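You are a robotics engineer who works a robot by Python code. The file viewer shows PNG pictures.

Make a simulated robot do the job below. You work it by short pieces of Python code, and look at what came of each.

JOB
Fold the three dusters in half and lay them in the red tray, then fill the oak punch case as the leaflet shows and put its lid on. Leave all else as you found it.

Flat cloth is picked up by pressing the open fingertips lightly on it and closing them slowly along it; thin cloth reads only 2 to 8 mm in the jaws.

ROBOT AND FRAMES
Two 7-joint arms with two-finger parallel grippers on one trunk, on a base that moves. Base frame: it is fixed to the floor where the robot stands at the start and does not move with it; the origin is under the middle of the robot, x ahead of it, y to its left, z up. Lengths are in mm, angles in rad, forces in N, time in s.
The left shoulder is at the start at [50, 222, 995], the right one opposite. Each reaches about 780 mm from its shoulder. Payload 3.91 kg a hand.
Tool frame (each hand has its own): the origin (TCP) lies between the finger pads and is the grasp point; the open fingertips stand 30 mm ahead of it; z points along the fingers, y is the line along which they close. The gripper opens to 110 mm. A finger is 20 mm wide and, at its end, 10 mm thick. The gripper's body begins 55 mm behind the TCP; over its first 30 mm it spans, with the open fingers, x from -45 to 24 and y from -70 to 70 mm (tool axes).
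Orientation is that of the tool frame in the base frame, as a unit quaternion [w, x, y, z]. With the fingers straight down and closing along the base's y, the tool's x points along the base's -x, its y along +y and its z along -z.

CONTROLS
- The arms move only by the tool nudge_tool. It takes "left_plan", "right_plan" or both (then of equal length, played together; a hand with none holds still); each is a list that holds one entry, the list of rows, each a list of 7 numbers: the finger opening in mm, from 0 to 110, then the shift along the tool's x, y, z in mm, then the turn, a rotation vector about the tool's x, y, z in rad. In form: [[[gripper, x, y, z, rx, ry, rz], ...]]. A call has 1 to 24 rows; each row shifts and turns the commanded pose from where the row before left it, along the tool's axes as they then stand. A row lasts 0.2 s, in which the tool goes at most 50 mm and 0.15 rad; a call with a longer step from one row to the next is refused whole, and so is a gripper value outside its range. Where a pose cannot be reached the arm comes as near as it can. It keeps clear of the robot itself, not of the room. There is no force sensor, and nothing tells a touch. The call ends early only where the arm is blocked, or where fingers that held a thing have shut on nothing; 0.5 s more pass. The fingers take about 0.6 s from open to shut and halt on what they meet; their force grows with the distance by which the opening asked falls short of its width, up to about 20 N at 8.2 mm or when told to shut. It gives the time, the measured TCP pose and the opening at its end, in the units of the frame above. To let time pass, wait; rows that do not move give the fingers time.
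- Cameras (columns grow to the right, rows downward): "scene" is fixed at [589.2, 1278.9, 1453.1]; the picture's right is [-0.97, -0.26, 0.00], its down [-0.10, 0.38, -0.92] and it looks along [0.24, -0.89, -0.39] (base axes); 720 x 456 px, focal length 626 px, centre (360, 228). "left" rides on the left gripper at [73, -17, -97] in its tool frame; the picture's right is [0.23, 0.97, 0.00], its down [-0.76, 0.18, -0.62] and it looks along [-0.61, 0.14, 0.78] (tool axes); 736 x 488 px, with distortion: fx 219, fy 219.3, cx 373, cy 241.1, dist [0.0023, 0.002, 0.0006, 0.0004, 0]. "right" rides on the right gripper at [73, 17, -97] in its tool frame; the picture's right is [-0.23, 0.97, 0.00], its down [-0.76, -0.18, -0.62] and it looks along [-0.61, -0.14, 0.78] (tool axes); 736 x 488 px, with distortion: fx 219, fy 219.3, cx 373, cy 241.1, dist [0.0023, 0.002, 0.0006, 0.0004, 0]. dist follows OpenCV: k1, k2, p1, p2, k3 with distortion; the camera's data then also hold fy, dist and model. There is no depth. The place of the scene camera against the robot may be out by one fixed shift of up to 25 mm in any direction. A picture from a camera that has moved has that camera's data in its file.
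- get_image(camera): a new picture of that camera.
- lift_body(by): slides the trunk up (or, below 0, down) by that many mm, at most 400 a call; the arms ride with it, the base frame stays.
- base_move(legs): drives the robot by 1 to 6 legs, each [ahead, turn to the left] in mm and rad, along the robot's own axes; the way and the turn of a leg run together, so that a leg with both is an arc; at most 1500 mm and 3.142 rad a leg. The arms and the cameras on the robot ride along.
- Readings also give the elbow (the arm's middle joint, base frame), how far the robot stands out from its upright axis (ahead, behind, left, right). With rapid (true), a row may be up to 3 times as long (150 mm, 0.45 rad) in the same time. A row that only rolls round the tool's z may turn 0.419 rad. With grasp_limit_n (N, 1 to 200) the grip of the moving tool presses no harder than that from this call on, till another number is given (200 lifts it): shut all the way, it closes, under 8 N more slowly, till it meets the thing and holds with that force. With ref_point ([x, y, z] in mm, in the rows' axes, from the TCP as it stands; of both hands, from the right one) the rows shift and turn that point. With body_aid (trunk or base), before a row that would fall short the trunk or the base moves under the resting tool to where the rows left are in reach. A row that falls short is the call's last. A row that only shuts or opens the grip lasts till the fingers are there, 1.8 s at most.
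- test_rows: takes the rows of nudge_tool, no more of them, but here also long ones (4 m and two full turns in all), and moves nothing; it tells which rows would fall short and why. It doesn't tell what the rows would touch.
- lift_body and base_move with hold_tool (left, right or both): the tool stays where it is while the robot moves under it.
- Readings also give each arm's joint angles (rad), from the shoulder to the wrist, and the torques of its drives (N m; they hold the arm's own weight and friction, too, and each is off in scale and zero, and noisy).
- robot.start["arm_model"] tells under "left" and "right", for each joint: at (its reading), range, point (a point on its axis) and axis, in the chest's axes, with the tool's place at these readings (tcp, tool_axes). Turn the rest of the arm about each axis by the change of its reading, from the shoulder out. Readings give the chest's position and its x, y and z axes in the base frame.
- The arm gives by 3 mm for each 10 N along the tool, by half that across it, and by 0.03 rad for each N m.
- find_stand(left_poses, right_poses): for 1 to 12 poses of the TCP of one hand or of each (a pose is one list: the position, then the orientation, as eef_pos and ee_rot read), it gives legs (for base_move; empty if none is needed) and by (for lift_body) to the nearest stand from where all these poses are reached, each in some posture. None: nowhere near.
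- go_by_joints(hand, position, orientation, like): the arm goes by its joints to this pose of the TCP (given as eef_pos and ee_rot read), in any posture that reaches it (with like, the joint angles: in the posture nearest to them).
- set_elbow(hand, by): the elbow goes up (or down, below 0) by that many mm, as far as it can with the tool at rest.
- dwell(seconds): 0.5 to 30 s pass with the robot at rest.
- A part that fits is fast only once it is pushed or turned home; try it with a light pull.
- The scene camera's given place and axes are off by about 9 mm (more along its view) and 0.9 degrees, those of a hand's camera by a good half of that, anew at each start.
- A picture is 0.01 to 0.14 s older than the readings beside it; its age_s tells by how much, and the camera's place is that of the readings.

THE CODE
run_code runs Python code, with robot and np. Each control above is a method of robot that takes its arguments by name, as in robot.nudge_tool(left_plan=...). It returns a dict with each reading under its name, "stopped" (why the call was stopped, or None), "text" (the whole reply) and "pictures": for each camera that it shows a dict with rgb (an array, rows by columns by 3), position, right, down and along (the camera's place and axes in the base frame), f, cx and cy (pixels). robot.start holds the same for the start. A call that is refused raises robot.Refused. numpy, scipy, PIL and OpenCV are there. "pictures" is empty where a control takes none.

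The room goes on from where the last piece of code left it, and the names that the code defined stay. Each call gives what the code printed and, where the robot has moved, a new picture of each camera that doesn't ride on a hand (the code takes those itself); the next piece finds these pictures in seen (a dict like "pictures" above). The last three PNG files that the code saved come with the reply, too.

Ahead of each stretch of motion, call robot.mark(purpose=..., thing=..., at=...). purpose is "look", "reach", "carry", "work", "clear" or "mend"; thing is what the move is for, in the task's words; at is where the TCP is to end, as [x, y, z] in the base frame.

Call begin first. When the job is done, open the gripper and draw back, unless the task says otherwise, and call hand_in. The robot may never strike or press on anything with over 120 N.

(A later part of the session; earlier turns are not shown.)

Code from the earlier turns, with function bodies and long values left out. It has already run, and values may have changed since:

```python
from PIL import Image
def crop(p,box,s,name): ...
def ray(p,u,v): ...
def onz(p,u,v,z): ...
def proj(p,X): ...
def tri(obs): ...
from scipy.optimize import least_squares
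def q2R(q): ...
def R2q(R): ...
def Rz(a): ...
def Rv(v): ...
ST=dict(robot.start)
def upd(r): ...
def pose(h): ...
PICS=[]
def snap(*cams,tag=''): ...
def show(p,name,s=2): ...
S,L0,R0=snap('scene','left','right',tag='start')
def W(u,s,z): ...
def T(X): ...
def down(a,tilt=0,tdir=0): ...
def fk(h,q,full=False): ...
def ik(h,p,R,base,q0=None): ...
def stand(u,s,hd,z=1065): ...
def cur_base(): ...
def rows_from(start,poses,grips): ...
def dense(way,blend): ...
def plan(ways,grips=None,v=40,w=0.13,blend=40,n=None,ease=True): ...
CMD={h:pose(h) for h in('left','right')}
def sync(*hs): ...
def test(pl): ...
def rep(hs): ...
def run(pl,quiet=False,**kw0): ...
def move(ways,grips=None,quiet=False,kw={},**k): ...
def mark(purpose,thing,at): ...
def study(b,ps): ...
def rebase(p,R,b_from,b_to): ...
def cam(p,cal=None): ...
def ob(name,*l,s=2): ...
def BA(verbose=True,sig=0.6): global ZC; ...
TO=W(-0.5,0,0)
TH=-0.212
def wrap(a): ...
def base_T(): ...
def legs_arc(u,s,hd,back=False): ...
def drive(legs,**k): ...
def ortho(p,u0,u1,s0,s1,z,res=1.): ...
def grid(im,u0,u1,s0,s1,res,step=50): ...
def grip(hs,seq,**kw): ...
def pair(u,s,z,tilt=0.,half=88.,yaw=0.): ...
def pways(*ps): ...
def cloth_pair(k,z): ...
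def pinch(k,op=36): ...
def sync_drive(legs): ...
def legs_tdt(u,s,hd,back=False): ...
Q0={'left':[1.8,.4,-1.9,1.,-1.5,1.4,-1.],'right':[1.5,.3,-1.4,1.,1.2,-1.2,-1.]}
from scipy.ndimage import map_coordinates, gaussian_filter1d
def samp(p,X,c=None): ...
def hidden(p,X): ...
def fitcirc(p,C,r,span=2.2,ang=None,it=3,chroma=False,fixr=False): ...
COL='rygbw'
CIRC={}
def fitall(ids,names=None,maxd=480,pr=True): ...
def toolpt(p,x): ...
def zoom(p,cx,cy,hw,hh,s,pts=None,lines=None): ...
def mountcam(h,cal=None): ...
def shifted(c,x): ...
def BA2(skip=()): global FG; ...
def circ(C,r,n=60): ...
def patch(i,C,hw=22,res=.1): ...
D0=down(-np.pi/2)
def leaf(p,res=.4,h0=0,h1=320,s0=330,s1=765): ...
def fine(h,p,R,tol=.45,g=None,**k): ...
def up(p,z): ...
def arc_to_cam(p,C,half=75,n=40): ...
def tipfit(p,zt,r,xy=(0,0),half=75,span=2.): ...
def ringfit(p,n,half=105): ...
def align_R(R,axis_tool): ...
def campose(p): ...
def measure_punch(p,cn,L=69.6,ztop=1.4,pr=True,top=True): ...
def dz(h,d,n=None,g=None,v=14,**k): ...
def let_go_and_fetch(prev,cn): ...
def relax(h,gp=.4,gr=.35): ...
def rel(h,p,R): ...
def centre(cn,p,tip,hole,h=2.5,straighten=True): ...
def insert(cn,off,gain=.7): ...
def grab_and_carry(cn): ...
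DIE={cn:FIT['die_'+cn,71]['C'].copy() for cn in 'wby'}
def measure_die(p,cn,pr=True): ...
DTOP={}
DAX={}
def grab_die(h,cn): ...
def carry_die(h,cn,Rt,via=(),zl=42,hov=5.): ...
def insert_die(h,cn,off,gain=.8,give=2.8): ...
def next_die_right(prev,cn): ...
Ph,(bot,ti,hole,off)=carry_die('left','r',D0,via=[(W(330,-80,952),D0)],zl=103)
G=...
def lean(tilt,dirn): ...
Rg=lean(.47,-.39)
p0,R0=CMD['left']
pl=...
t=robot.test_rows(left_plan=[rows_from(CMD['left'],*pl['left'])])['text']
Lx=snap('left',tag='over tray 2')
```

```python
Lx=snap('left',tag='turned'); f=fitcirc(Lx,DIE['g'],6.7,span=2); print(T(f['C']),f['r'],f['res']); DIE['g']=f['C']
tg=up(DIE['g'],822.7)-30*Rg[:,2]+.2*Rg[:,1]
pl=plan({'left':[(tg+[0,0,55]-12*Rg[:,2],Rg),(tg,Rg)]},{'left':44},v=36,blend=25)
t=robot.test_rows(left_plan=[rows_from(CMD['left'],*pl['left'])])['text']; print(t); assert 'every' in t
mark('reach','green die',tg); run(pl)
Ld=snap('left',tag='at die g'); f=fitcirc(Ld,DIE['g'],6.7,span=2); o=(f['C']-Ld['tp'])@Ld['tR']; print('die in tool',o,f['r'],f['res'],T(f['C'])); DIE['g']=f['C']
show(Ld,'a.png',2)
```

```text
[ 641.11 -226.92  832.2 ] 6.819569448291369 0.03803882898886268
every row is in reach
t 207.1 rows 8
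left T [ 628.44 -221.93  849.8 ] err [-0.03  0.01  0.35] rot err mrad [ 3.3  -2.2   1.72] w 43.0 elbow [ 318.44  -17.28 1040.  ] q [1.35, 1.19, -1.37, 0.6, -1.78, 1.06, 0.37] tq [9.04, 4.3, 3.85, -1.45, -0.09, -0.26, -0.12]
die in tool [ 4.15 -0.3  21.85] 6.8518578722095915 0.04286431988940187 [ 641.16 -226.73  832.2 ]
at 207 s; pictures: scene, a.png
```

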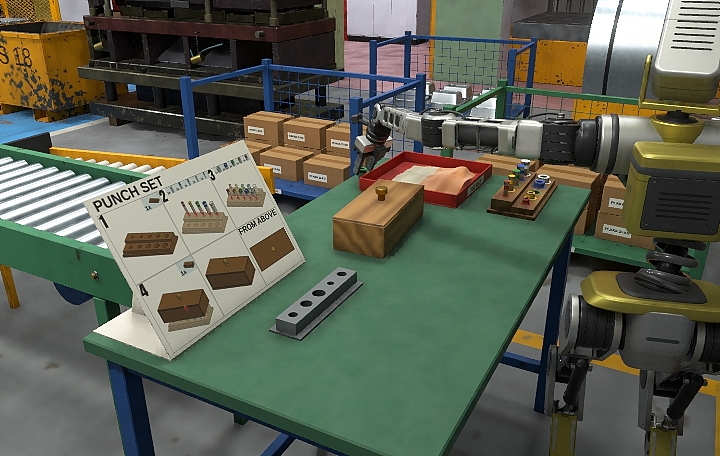

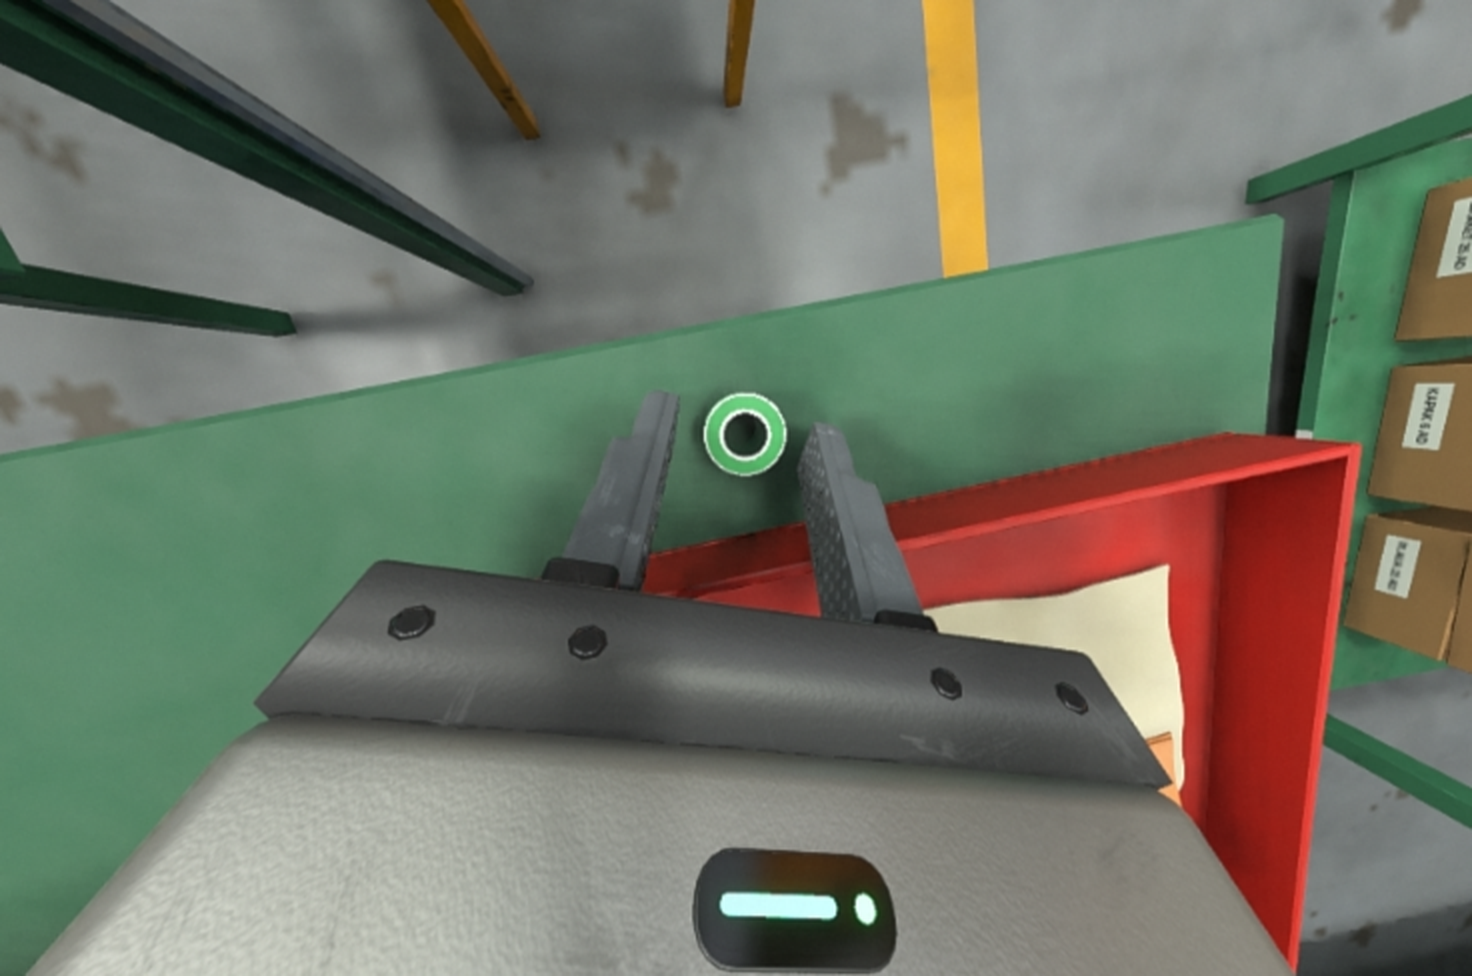

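```python
grab_die('left','g')
p0,R0=CMD['left']; H=CIRC['hF_g'][0]; Rn=align_R(Rg,DAX['g']); hv=H+[0,0,5]-Rn@(DTOP['g']+32*DAX['g'])
pl=plan({'left':[(p0+[0,0,70],R0),(W(380,-255,950),Rn),(up(hv,948),Rn),(hv,Rn)]},v=44,blend=25); print(len(pl['left'][0]),T(hv)); test(pl)
Q0['left']=ST['left_joint angles']
for hd in(-1.31,-1.,-.8):
    print(hd); study(stand(-202,24.4,hd,cur_base()[3]),[('left',up(hv,948),Rn),('left',hv,Rn),('left',W(411,97,1005),down(.08)),('left',W(300,-100,1005),down(0)),('left',W(156,-281,1005),down(0))])
```

```text
t 207.6 None
left T [ 628.44 -221.93  849.8 ] err [-0.03  0.01  0.35] rot err mrad [ 3.3  -2.2   1.72] w 25.2 elbow [ 318.44  -17.28 1040.  ] q [1.35, 1.19, -1.37, 0.6, -1.78, 1.06, 0.37] tq [8.98, 4.53, 3.39, -1.31, -0.13, -0.18, -0.07]
die top in tool [ 4.1  -0.56 21.83] 6.862417205030977 0.03388059171047786 [ 4.07 -0.32 21.81] 0.14287799785176425
16 [ 115.29 -276.78  881.89]
every row is in reach
-1.31
   left [ 115. -277.  948.] err 0.0 [ 1.67  0.88 -1.47  2.27 -1.77  1.98  2.23] [ 288. -108. 1087.]
   left [ 115. -277.  882.] err 0.0 [ 1.38  0.88 -1.42  2.29 -2.03  1.96  2.23] [ 287. -105. 1029.]
   left [ 411.   97. 1005.] err 0.0 [ 1.33  2.34 -1.11  1.72 -1.36  1.82  0.83] [ 195.  273. 1119.]
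   left [ 300. -100. 1005.] err 0.0 [ 1.43  1.84 -0.98  2.08 -1.3   1.95  1.61] [ 292.  166. 1084.]
   left [ 156. -281. 1005.] err 0.0 [ 1.81  1.07 -1.41  1.94 -1.32  1.87  2.23] [ 308.  -53. 1106.]
-1.0
   left [ 115. -277.  948.] err 0.0 [ 1.64  0.47 -1.46  1.99 -1.87  1.91  2.05] [ 259.  -64. 1086.]
   left [ 115. -277.  882.] err 0.0 [ 1.42  0.47 -1.46  2.01 -2.09  1.91  2.04] [ 258.  -62. 1025.]
   left [ 411.   97. 1005.] err 0.0 [ 1.45  1.77 -1.04  1.68 -1.5   1.98  1.01] [ 238.  297. 1080.]
   left [ 300. -100. 1005.] err 0.0 [ 1.71  1.28 -1.29  1.89 -1.39  1.95  1.65] [ 303.  167. 1085.]
   left [ 156. -281. 1005.] err 0.0 [ 1.83  0.6  -1.49  1.64 -1.34  1.78  2.07] [ 273.  -25. 1132.]
-0.8
   left [ 115. -277.  948.] err 0.0 [ 1.65  0.23 -1.47  1.81 -1.91  1.85  1.91] [ 231.  -34. 1089.]
   left [ 115. -277.  882.] err 0.0 [ 1.44  0.23 -1.49  1.82 -2.12  1.84  1.91] [ 230.  -33. 1029.]
   left [ 411.   97. 1005.] err 0.0 [ 1.75  1.42 -1.34  1.58 -1.54  1.98  1.04] [ 244.  303. 1081.]
   left [ 300. -100. 1005.] err 0.0 [ 1.77  0.96 -1.4   1.72 -1.41  1.88  1.59] [ 286.  174. 1104.]
   left [ 156. -281. 1005.] err 0.0 [ 1.81  0.3  -1.48  1.4  -1.37  1.77  1.93] [ 238.  -11. 1135.]
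at 208 s; pictures: scene
```

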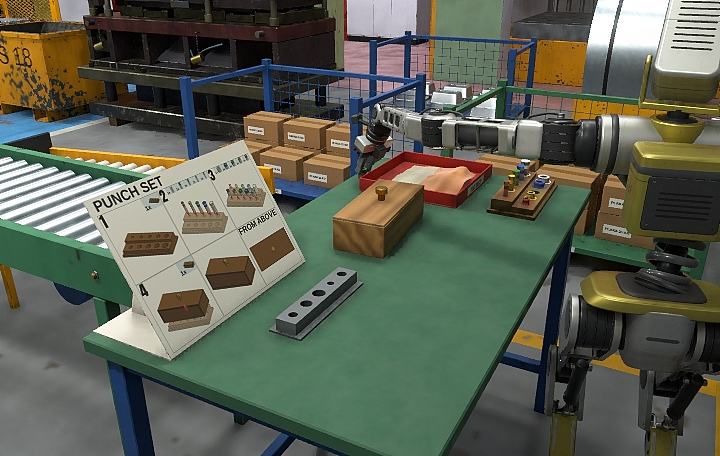

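```python
pl2={'left':(pl['left'][0]+[(hv-[0,0,25],Rn)],pl['left'][1]+[0])}; test(pl2)
mark('carry','green die',hv-[0,0,22]); run(pl)
Ph=snap('left',tag='hover die g')
def measure_top_only(p,cn):
    r=9+2*COL.index(cn)
    fi=fitcirc(p,toolpt(p,DTOP[cn])[0],6.85,span=1.6); ti=(fi['C']-p['tp'])@p['tR']
    g=fitcirc(p,*CIRC['hF_'+cn],span=1.3,fixr=True)
    bot=toolpt(p,ti+32*DAX[cn])[0]; print('bore',ti,fi['r'],fi['res'],'axis lean',1000*Rz(TH).T@p['tR']@DAX[cn],'bottom',T(bot))
    if g: print('ring',T(g['C']),g['n'],g['res'])
    for n in CIRC:
        if n[:2] in('hF','hB'):
            f=fitcirc(p,*CIRC[n],span=1.3,fixr=True)
            if f and f['res']<.15: print(n,Rz(TH).T@(f['C']-CIRC[n][0]),f['n'],round(f['res'],2))
    c=cam(p); uv=proj(c,fi['C'])[0]
    im,_=zoom(p,uv[0],uv[1],50,50,7,lines=[proj(c,circ(fi['C'],r)),proj(c,circ(fi['C'],fi['r']))]+([proj(c,circ(g['C'],18.9))] if g else [])); im2,_=zoom(p,uv[0],uv[1],50,50,7)
    Image.fromarray(np.hstack([im,im2])).save('a.png'); return bot,g
bot,g=measure_top_only(Ph,'g'); show(Ph,'b.png',2)
```

```text
every row is in reach
t 211.2 rows 16
left T [ 114.81 -276.43  880.8 ] err [-0.48  0.36 -1.09] rot err mrad [2.44 1.28 2.03] w 25.5 elbow [ 286.81 -107.96 1089.  ] q [1.72, 0.87, -1.78, 2.29, -1.9, 1.76, 2.31] tq [9.59, 0.56, 6.29, -1.58, -0.3, 0.47, -0.13]
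bore [ 3.94 -0.65 21.74] 6.886835023044644 0.03609878901522334 axis lean [   -1.77     2.11 -1000.  ] bottom [ 127.36 -280.71  831.17]
ring [ 127.68 -281.19  827.29] 41 0.0992720344242457
hB_r [-0.41  0.07  0.  ] 69 0.05
hF_y [-0.29 -0.04  0.  ] 49 0.07
hB_y [-0.25  0.21  0.  ] 72 0.12
hF_g [-0.37  0.16  0.  ] 41 0.1
hB_g [-0.12  0.07  0.  ] 72 0.11
hF_b [-0.26 -0.01  0.  ] 63 0.11
hB_b [-0.24  0.12  0.  ] 72 0.1
hF_w [-0.12  0.12  0.  ] 68 0.12
hB_w [-0.24  0.03  0.  ] 72 0.08
at 211 s; pictures: scene, a.png, b.png
```

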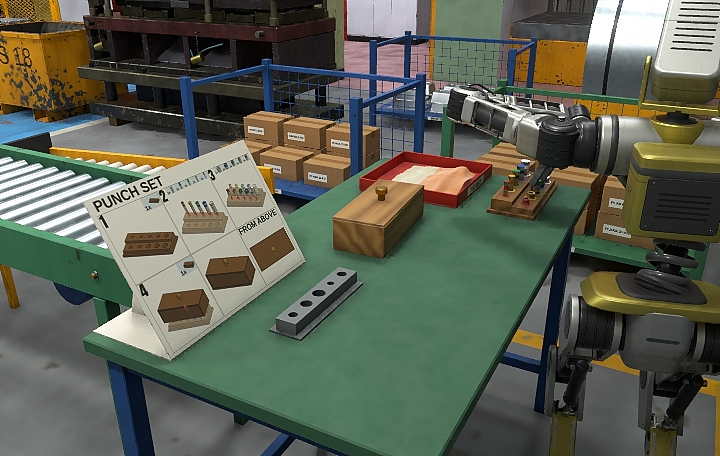

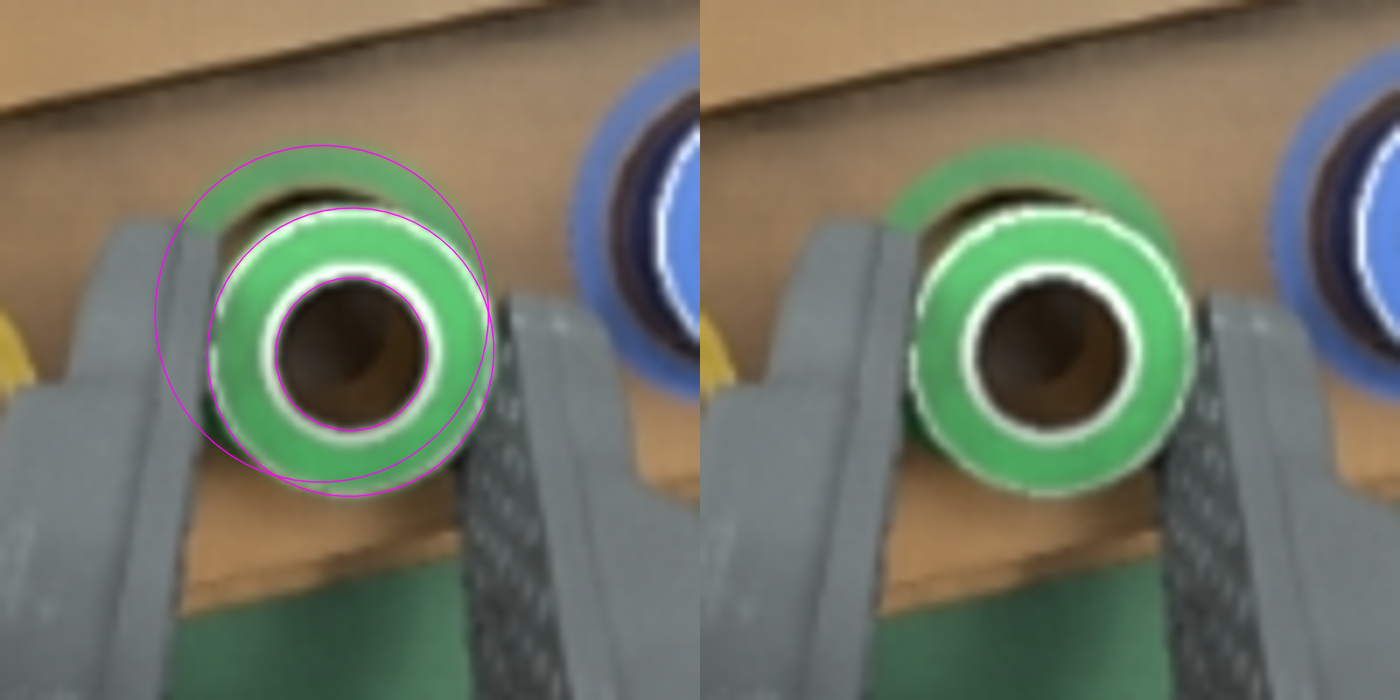

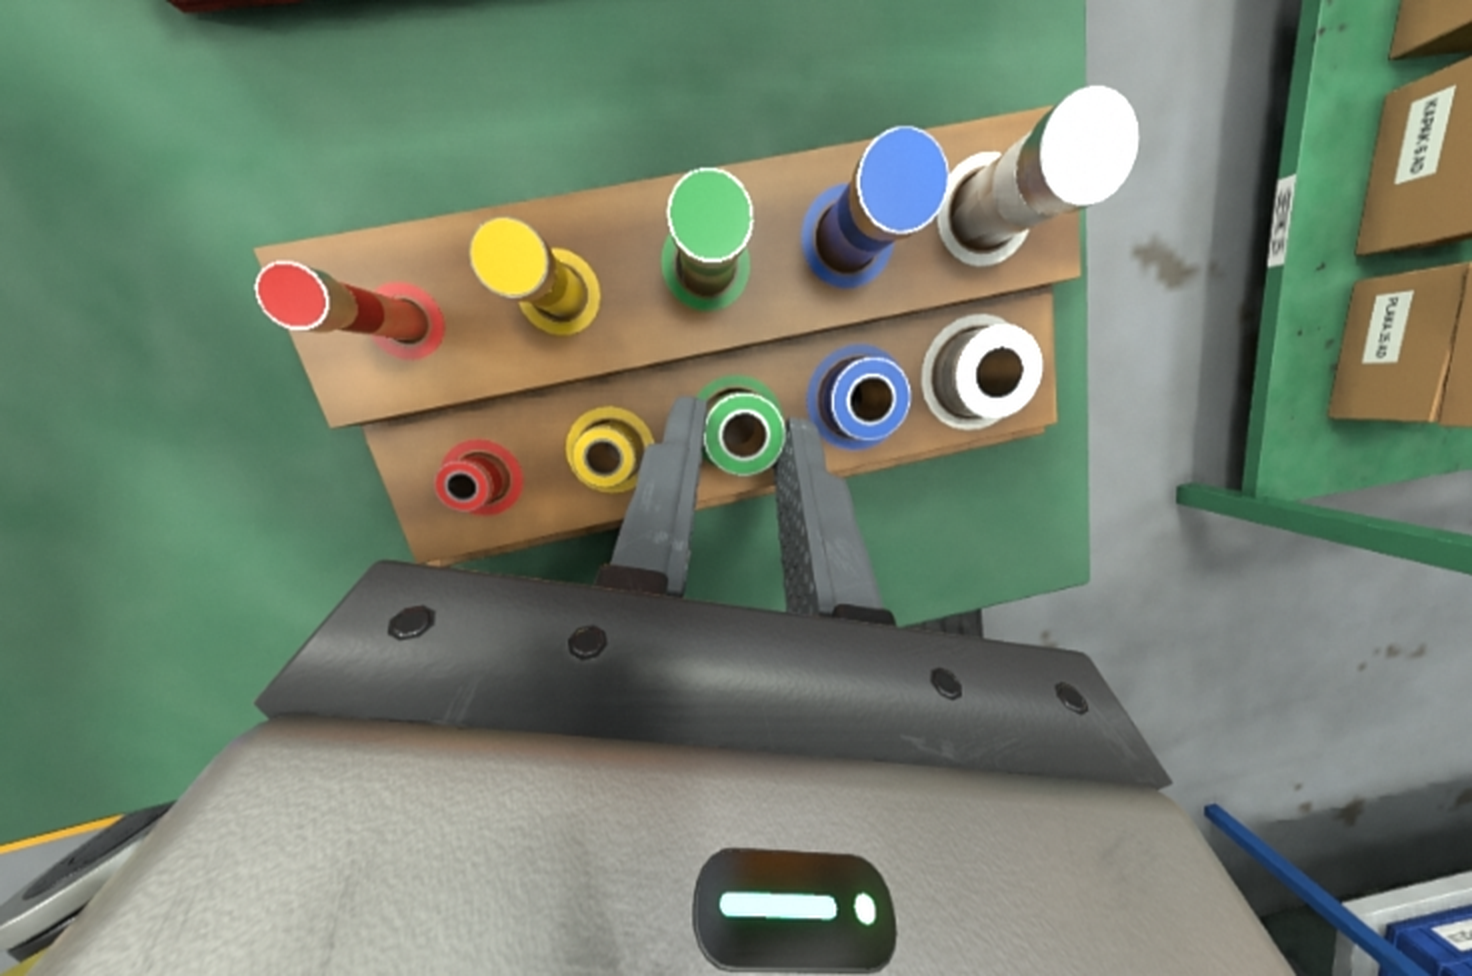

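```python
DTOP['g']=np.array([3.94,-.65,21.74])
z=insert_die('left','g',np.array([-.4,.55,3.9]),gain=.8,give=2.0)
Pg=PICS[-1]; show(Pg,'a.png',2)
```

```text
t 212.0 rows 2
left T [ 114.89 -276.82  873.2 ] err [-0.72  0.4  -0.79] rot err mrad [0.58 1.86 1.58] w 25.5 elbow [ 286.04 -109.15 1085.  ] q [1.7, 0.87, -1.79, 2.29, -1.93, 1.75, 2.32] tq [9.28, 0.13, 5.91, -1.33, -0.3, 0.5, -0.08]
t 212.8 rows 2
left T [ 115.01 -276.89  859.7 ] err [-0.6   0.33  0.79] rot err mrad [-1.02 -1.72  3.71] w 25.5 elbow [ 285.28 -110.34 1078.  ] q [1.67, 0.86, -1.81, 2.28, -1.97, 1.74, 2.33] tq [8.04, 0.36, 5.01, -1.63, -0.2, 0.24, -0.11]
die top z 842.1305009124317
at 213 s; pictures: scene, b.png, a.png
```

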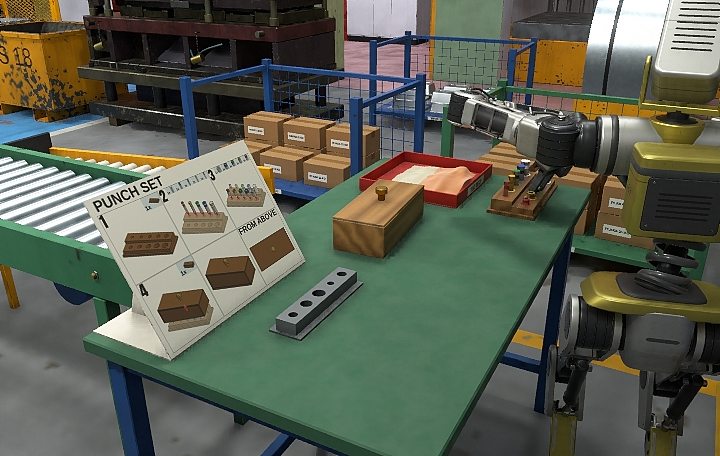

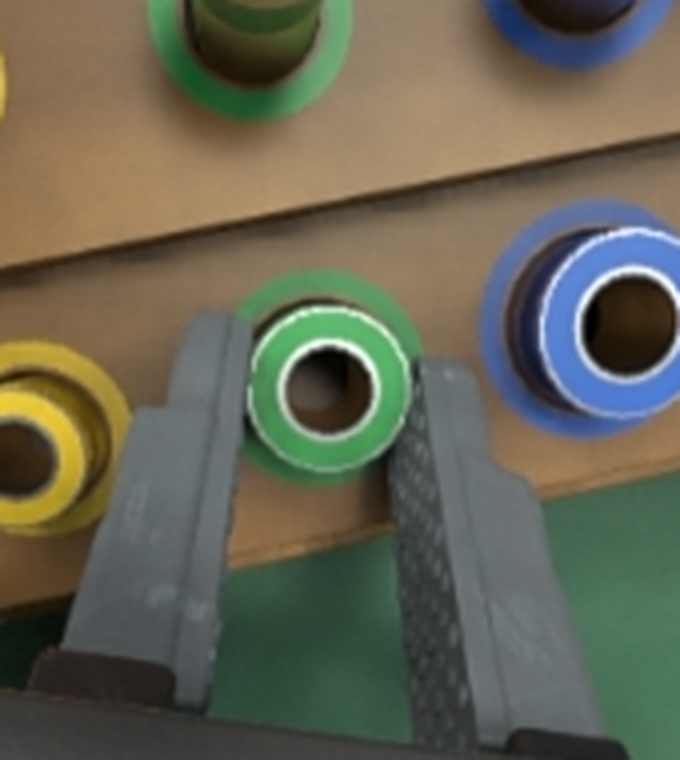

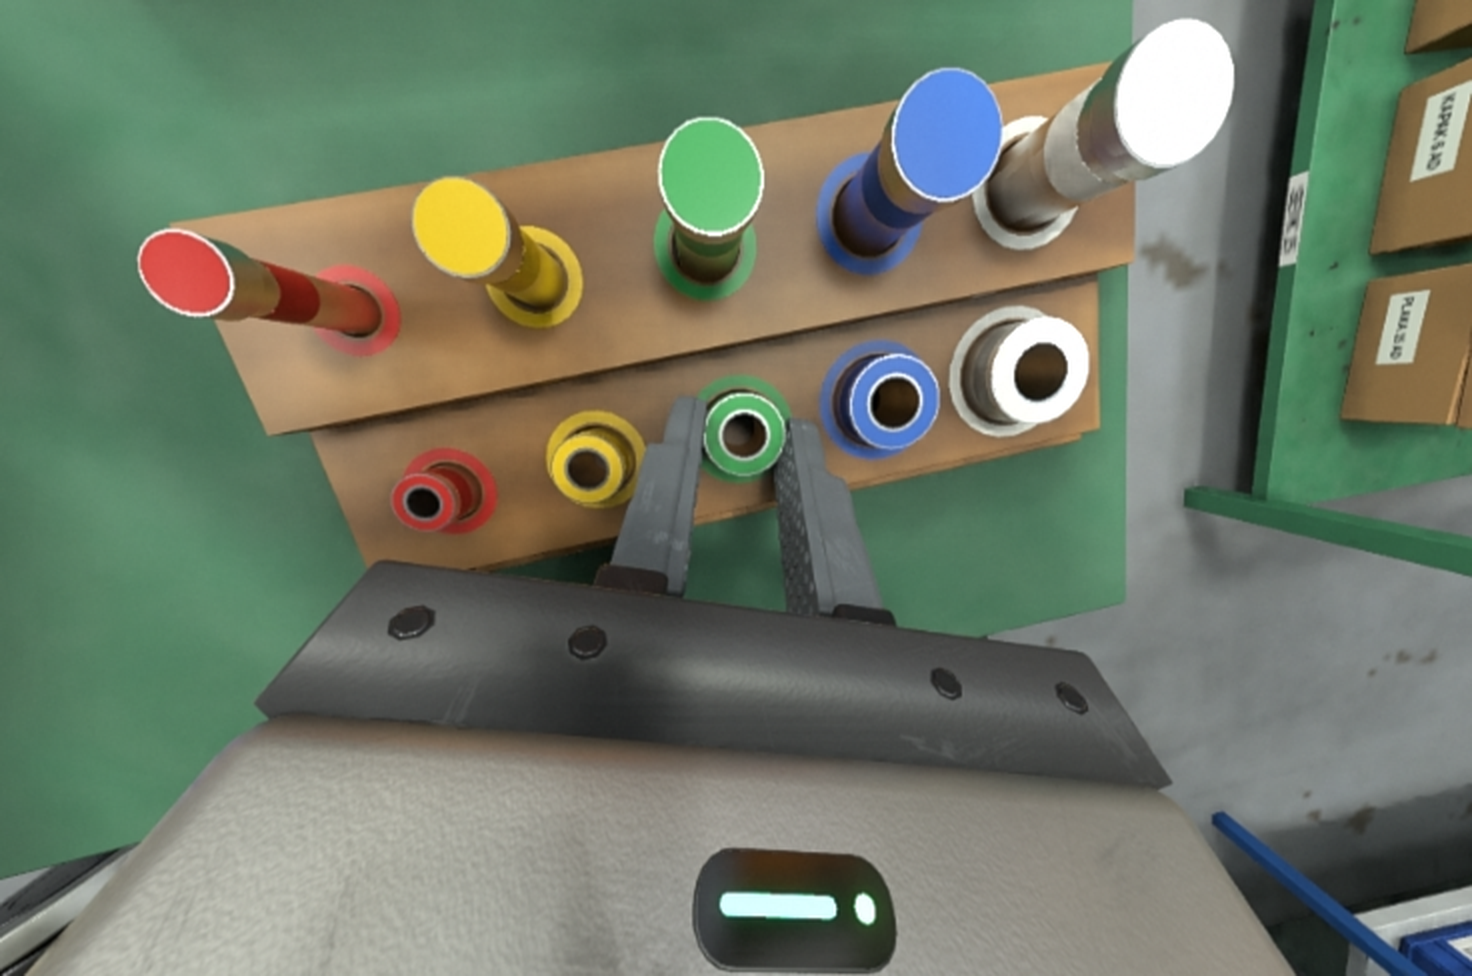

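```python
def fitline(p,A0,B0,span=3.,n=40,pr=None):
    "level edge from A0 to B0 (table coords); returns the two refined ends"
    A0,B0=np.array(A0,float),np.array(B0,float); c=cam(p)
    for it in range(2):
        e=(B0-A0)/np.linalg.norm(B0-A0); nn=np.array([-e[1],e[0],0]); ts=np.linspace(0,1,n); ds=np.arange(-span,span+.01,.1)
        Xt=A0+ts[:,None,None]*(B0-A0)+ds[None,:,None]*nn; X=TO+Xt@Rz(TH).T
        v,ok=samp(p,X,c); ok=ok.all(1)
        if p['cam']!='scene': ok&=~hidden(p,X[:,len(ds)//2])
        m=np.linalg.norm(gaussian_filter1d(v,3,axis=1,order=1,mode='nearest'),axis=-1); j=m.argmax(1); ok&=(j>1)&(j<len(ds)-2)
        if ok.sum()<6: return None
        d=np.array([(lambda w:(w*ds).sum()/w.sum())(np.clip(m[i]-.6*m[i].max(),0,None)*(np.abs(ds-ds[j[i]])<1.3)+1e-12) for i in range(n)])
        s=least_squares(lambda x:x[0]*(1-ts[ok])+x[1]*ts[ok]-d[ok],[np.median(d[ok])]*2,loss='cauchy',f_scale=.2)
        A0=A0+s.x[0]*nn; B0=B0+s.x[1]*nn; span=max(2,span*.6)
    if pr: print(pr,p['id'],A0[:2],B0[:2],'n',ok.sum(),'res %.2f'%np.median(np.abs(s.fun)))
    return A0,B0
box=(70,240,-445,-120)
ims=[]
for i,z in[(70,810),(70,840.2),(68,810),(68,827.3)]:
    ims.append(grid(ortho(PICS[i],*box,z,.4),*box,.4,20))
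Image.fromarray(np.vstack([np.hstack(ims[:2]),np.hstack(ims[2:])])).save('a.png')
box=(310,510,-70,270); ims=[]
for i in(27,38,59,99):
    ims.append(grid(ortho(PICS[i],*box,882,.4),*box,.4,20))
Image.fromarray(np.vstack([np.hstack(ims[:2]),np.hstack(ims[2:])])).save('b.png')
```

```text
at 213 s; pictures: a.png, b.png
```

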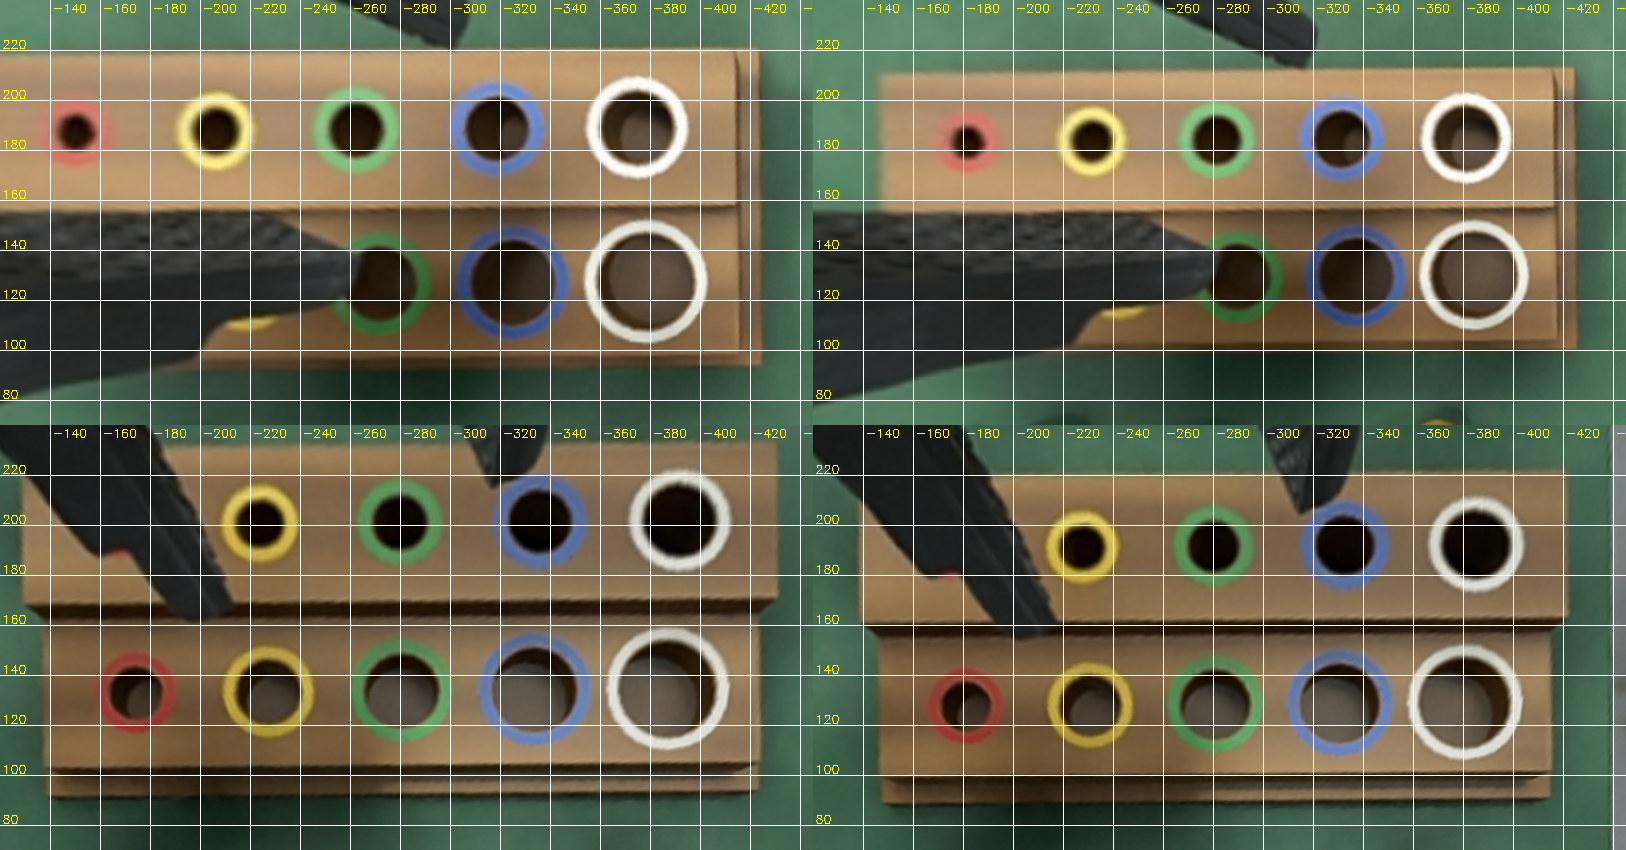

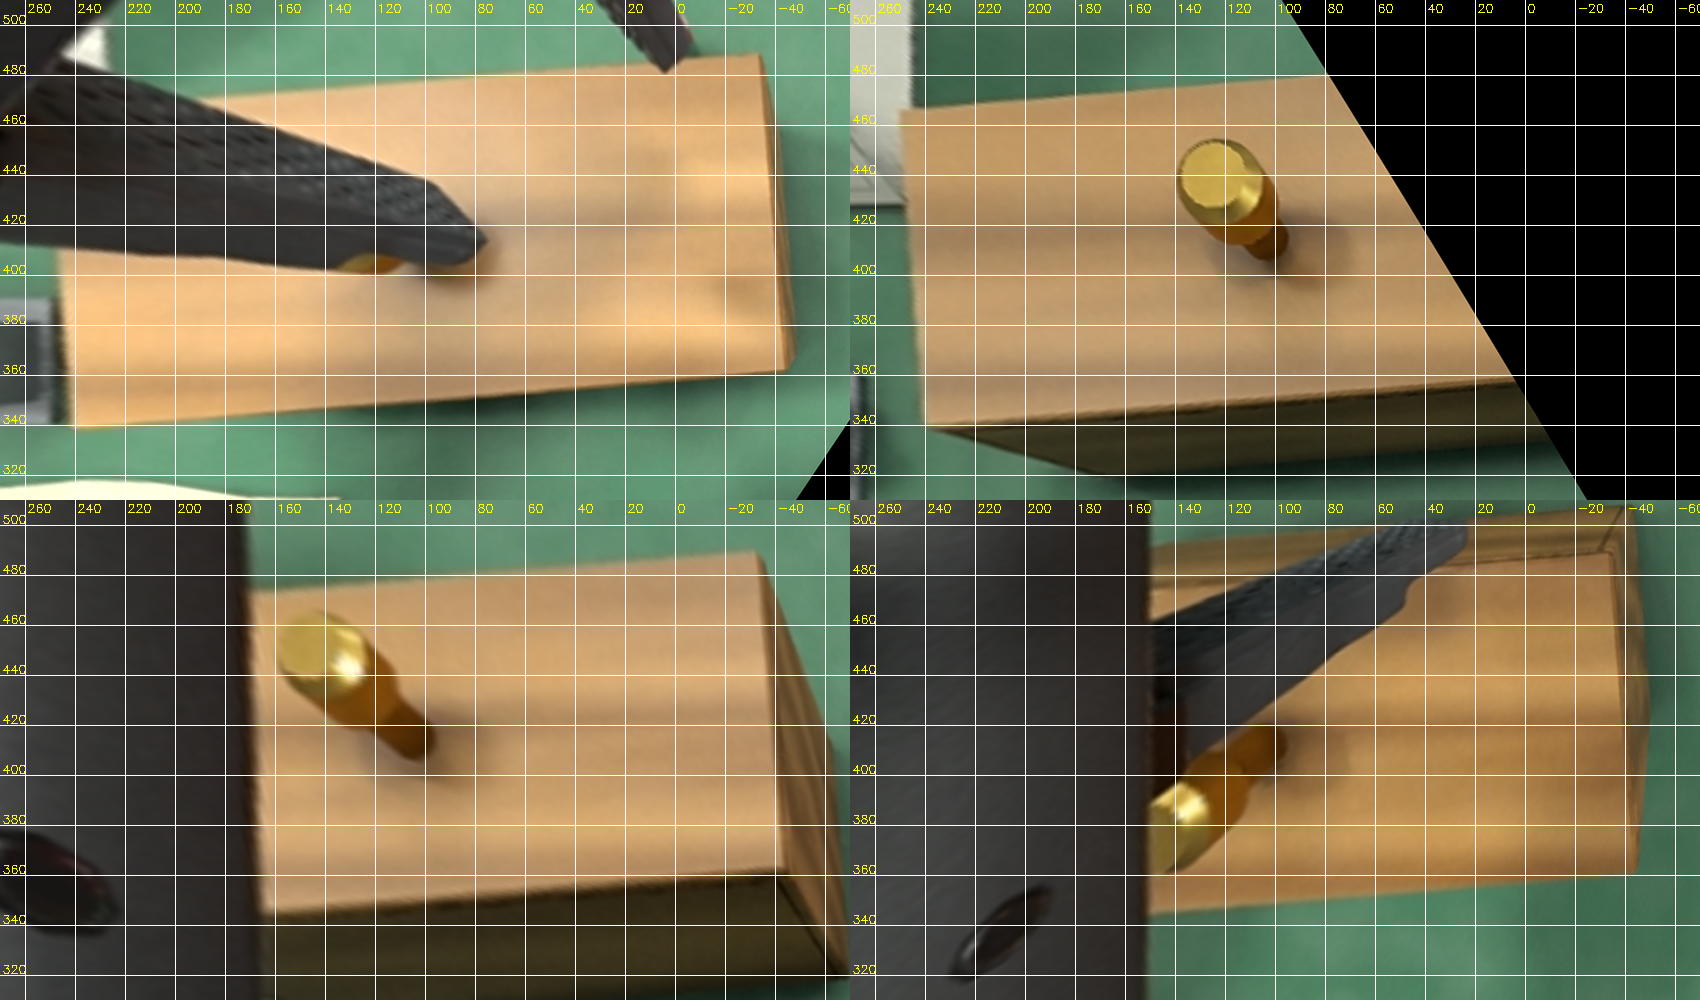

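```python
K=tri([(cam(PICS[38]),270/1.5,134/1.5),(cam(PICS[59]),465/2,545/2),(cam(S),340+229/5.5,135+291/5.5)]); print('knob top',T(K[0]),K[1])
p0,R0=CMD['left']; RL=down(.081); tg=W(413.5,102,962)
mark('clear','green die',p0+[0,0,70])
pl=plan({'left':[(p0+[0,0,78]-8*R0[:,2],R0),(W(290,-130,975),down(-.15,.15,-.39)),(tg+[0,0,10],RL),(tg,RL)]},{'left':[32,52,52,52]},v=44,w=.13,blend=35)
pl['left']=([(p0+[0,0,1.5],R0)]*2+pl['left'][0],[32]*2+pl['left'][1])
t=robot.test_rows(left_plan=[rows_from(CMD['left'],*pl['left'])])['text']; print(t); assert 'every' in t
mark('reach','lid',up(tg,920)); run(pl)
Pk=snap('left',tag='above knob'); show(Pk,'a.png',2); print(Pk['id'])
```

```text
knob top [413.76 100.57 913.95] [2.3, 2.3, 0.5]
every row is in reach
t 216.8 rows 17
left T [413.08 102.83 961.8 ] err [-0.42  0.83 -0.2 ] rot err mrad [-4.12 -1.73 -5.06] w 52.5 elbow [ 191.12  279.58 1095.  ] q [1.45, 2.35, -1.27, 1.76, -1.44, 1.76, 0.82] tq [-4.58, 1.91, 7.43, -1.85, -0.05, 0.19, -0.06]
123
at 217 s; pictures: scene, a.png
```

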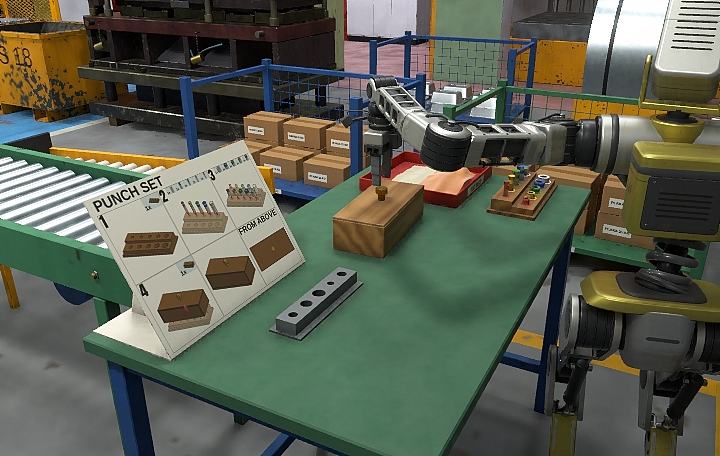

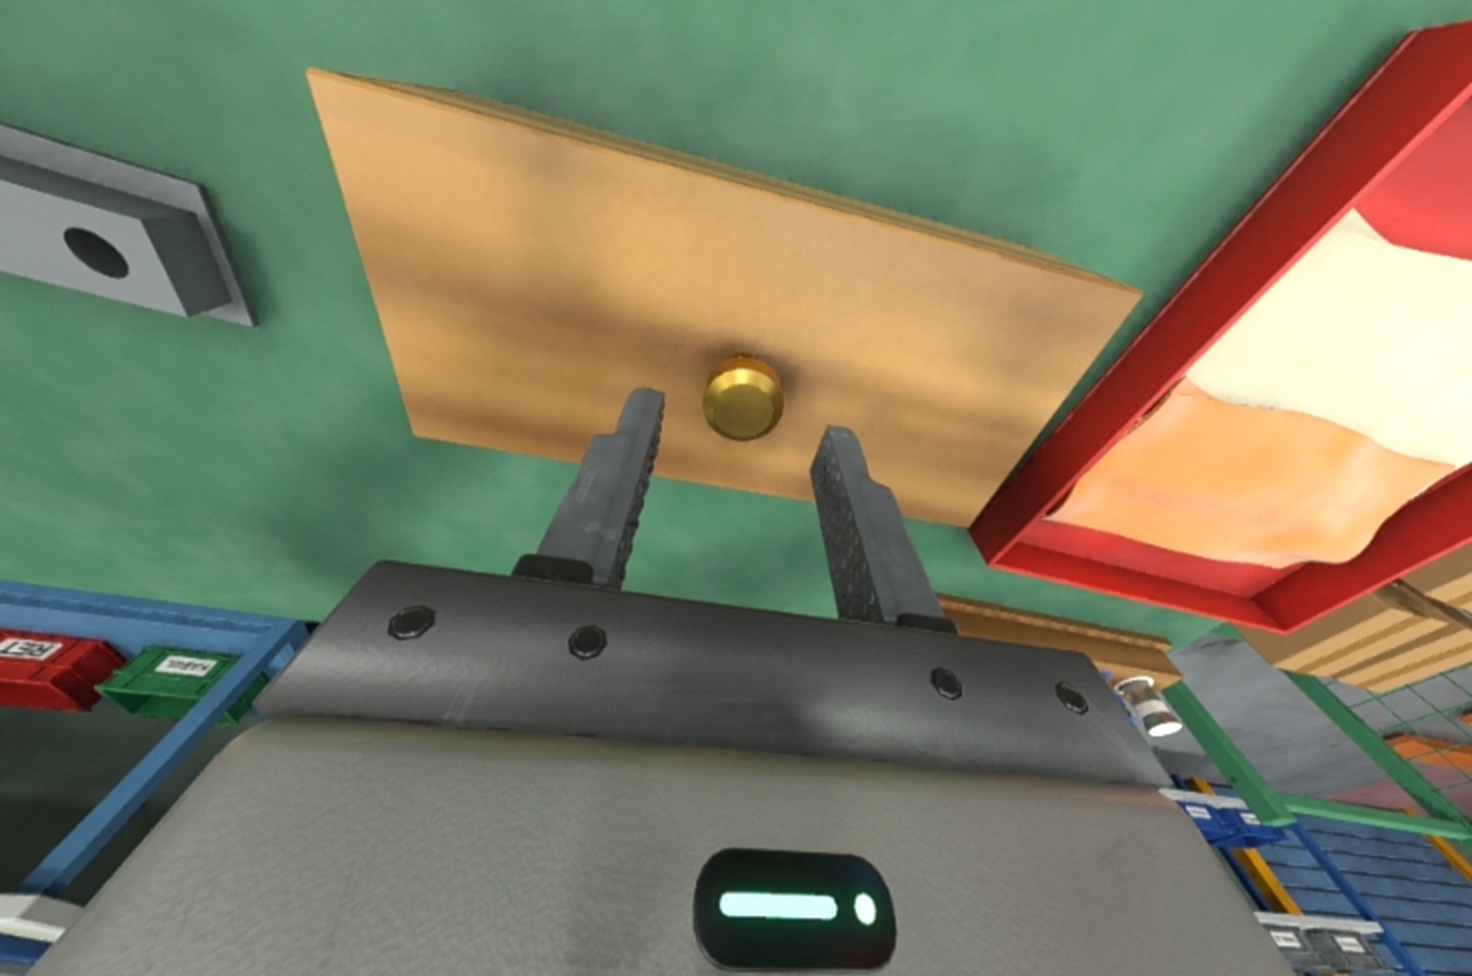

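```python
def edge_pts(p,A0,B0,span=3.5,n=30,c=None):
    "sub-pixel image points on the edge predicted from A0 to B0 (base frame)"
    c=c or cam(p); ts=np.linspace(.04,.96,n); X=A0+ts[:,None]*(B0-A0); uv=proj(c,X); uv2=proj(c,X+.01*(B0-A0))
    tg=uv2-uv; tg/=np.linalg.norm(tg,axis=1)[:,None]; nn=np.stack([-tg[:,1],tg[:,0]],1); ds=np.arange(-span,span+.01,.1)
    im=p['rgb'].astype(float); v=0
    for o in(-1.5,0,1.5):
        Q=uv[:,None,:]+ds[None,:,None]*nn[:,None,:]+o*tg[:,None,:]-.5
        v=v+np.stack([map_coordinates(im[...,k],[Q[...,1],Q[...,0]],order=3,mode='nearest') for k in range(3)],-1)/3
    v=v-.7*v.mean(-1,keepdims=True)
    m=np.linalg.norm(gaussian_filter1d(v,4,axis=1,order=1,mode='nearest'),axis=-1); j=m.argmax(1)
    ok=(j>2)&(j<len(ds)-3)&(uv[:,0]>4)&(uv[:,0]<im.shape[1]-4)&(uv[:,1]>4)&(uv[:,1]<im.shape[0]-4)&(m.max(1)>.25)
    if p['cam']!='scene': ok&=~hidden(p,X)
    d=np.array([(lambda w:(w*ds).sum()/w.sum())(np.clip(m[i]-.6*m[i].max(),0,None)*(np.abs(ds-ds[j[i]])<1.3)+1e-12) for i in range(n)])
    return ts[ok],(uv+d[:,None]*nn)[ok],nn[ok]
def rect(C,R,a,b,z=0):
    "corners; R x = across, y = along"
    return [C+R@np.array(v) for v in[(a,b,z),(a,-b,z),(-a,-b,z),(-a,b,z)]]
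x=np.array([413.5,102,883,.081,63,142.])
EDG={123:[1,2,3],27:[0,2],38:[0,3],59:[0],99:[2],46:[0,2],9:[3]}
for it in range(3):
    cs=rect(W(*x[:3]),Rz(TH+x[3]),x[4],x[5]); data=[]
    for i,es in EDG.items():
        c=cam(PICS[i])
        for e in es: data.append((i,c,e,*edge_pts(PICS[i],cs[e],cs[(e+1)%4],c=c)))
    def f(x):
        cs=rect(W(*x[:3]),Rz(TH+x[3]),x[4],x[5])
        return np.concatenate([((proj(c,cs[e]+ts[:,None]*(cs[(e+1)%4]-cs[e]))-uv)*nn).sum(1) for i,c,e,ts,uv,nn in data if len(ts)])
    s=least_squares(f,x,loss='cauchy',f_scale=.3,x_scale=[1,1,1,.01,1,1]); x=s.x
print(x,x[3]*1000,np.median(np.abs(s.fun)))
k=0
for i,c,e,ts,uv,nn in data:
    if len(ts): print(i,e,len(ts),np.median(s.fun[k:k+len(ts)]).round(2)); k+=len(ts)
LID=x.copy()
for zk in(912,915,918):
    f_=fitcirc(Pk,W(x[0],x[1],zk),10.5,span=2); print(zk,T(f_['C']),f_['r'],f_['res'])
c=cam(Pk); cs=rect(W(*x[:3]),Rz(TH+x[3]),x[4],x[5]); cb=rect(W(x[0],x[1],800),Rz(TH+x[3]),x[4],x[5])
im,_=zoom(Pk,365,150,220,125,4,lines=[proj(c,np.linspace(cs[e],cs[(e+1)%4],20)) for e in range(4)]+[proj(c,np.linspace(cb[0],cb[1],20))]); Image.fromarray(im).save('a.png')
crop(S,(365,178,400,208),24,'b.png')
```

```text
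[413.33 102.46 882.79   0.08  63.82 142.86] 81.52035957441315 0.07726569830379233
123 1 30 -0.0
123 2 18 0.3
123 3 30 0.03
27 0 20 0.01
27 2 30 0.07
38 0 18 0.0
38 3 30 -0.18
59 0 17 0.04
99 2 17 -0.08
46 0 14 -0.06
46 2 30 -0.1
9 3 30 0.09
912 [410.09 101.8  912.  ] 11.27853751664099 0.08607239018354029
915 [411.64 102.3  915.  ] 11.08495754183594 0.12303131148145496
918 [413.22 102.81 918.  ] 10.868275802009139 0.16426478670261968
at 217 s; pictures: a.png, b.png
```

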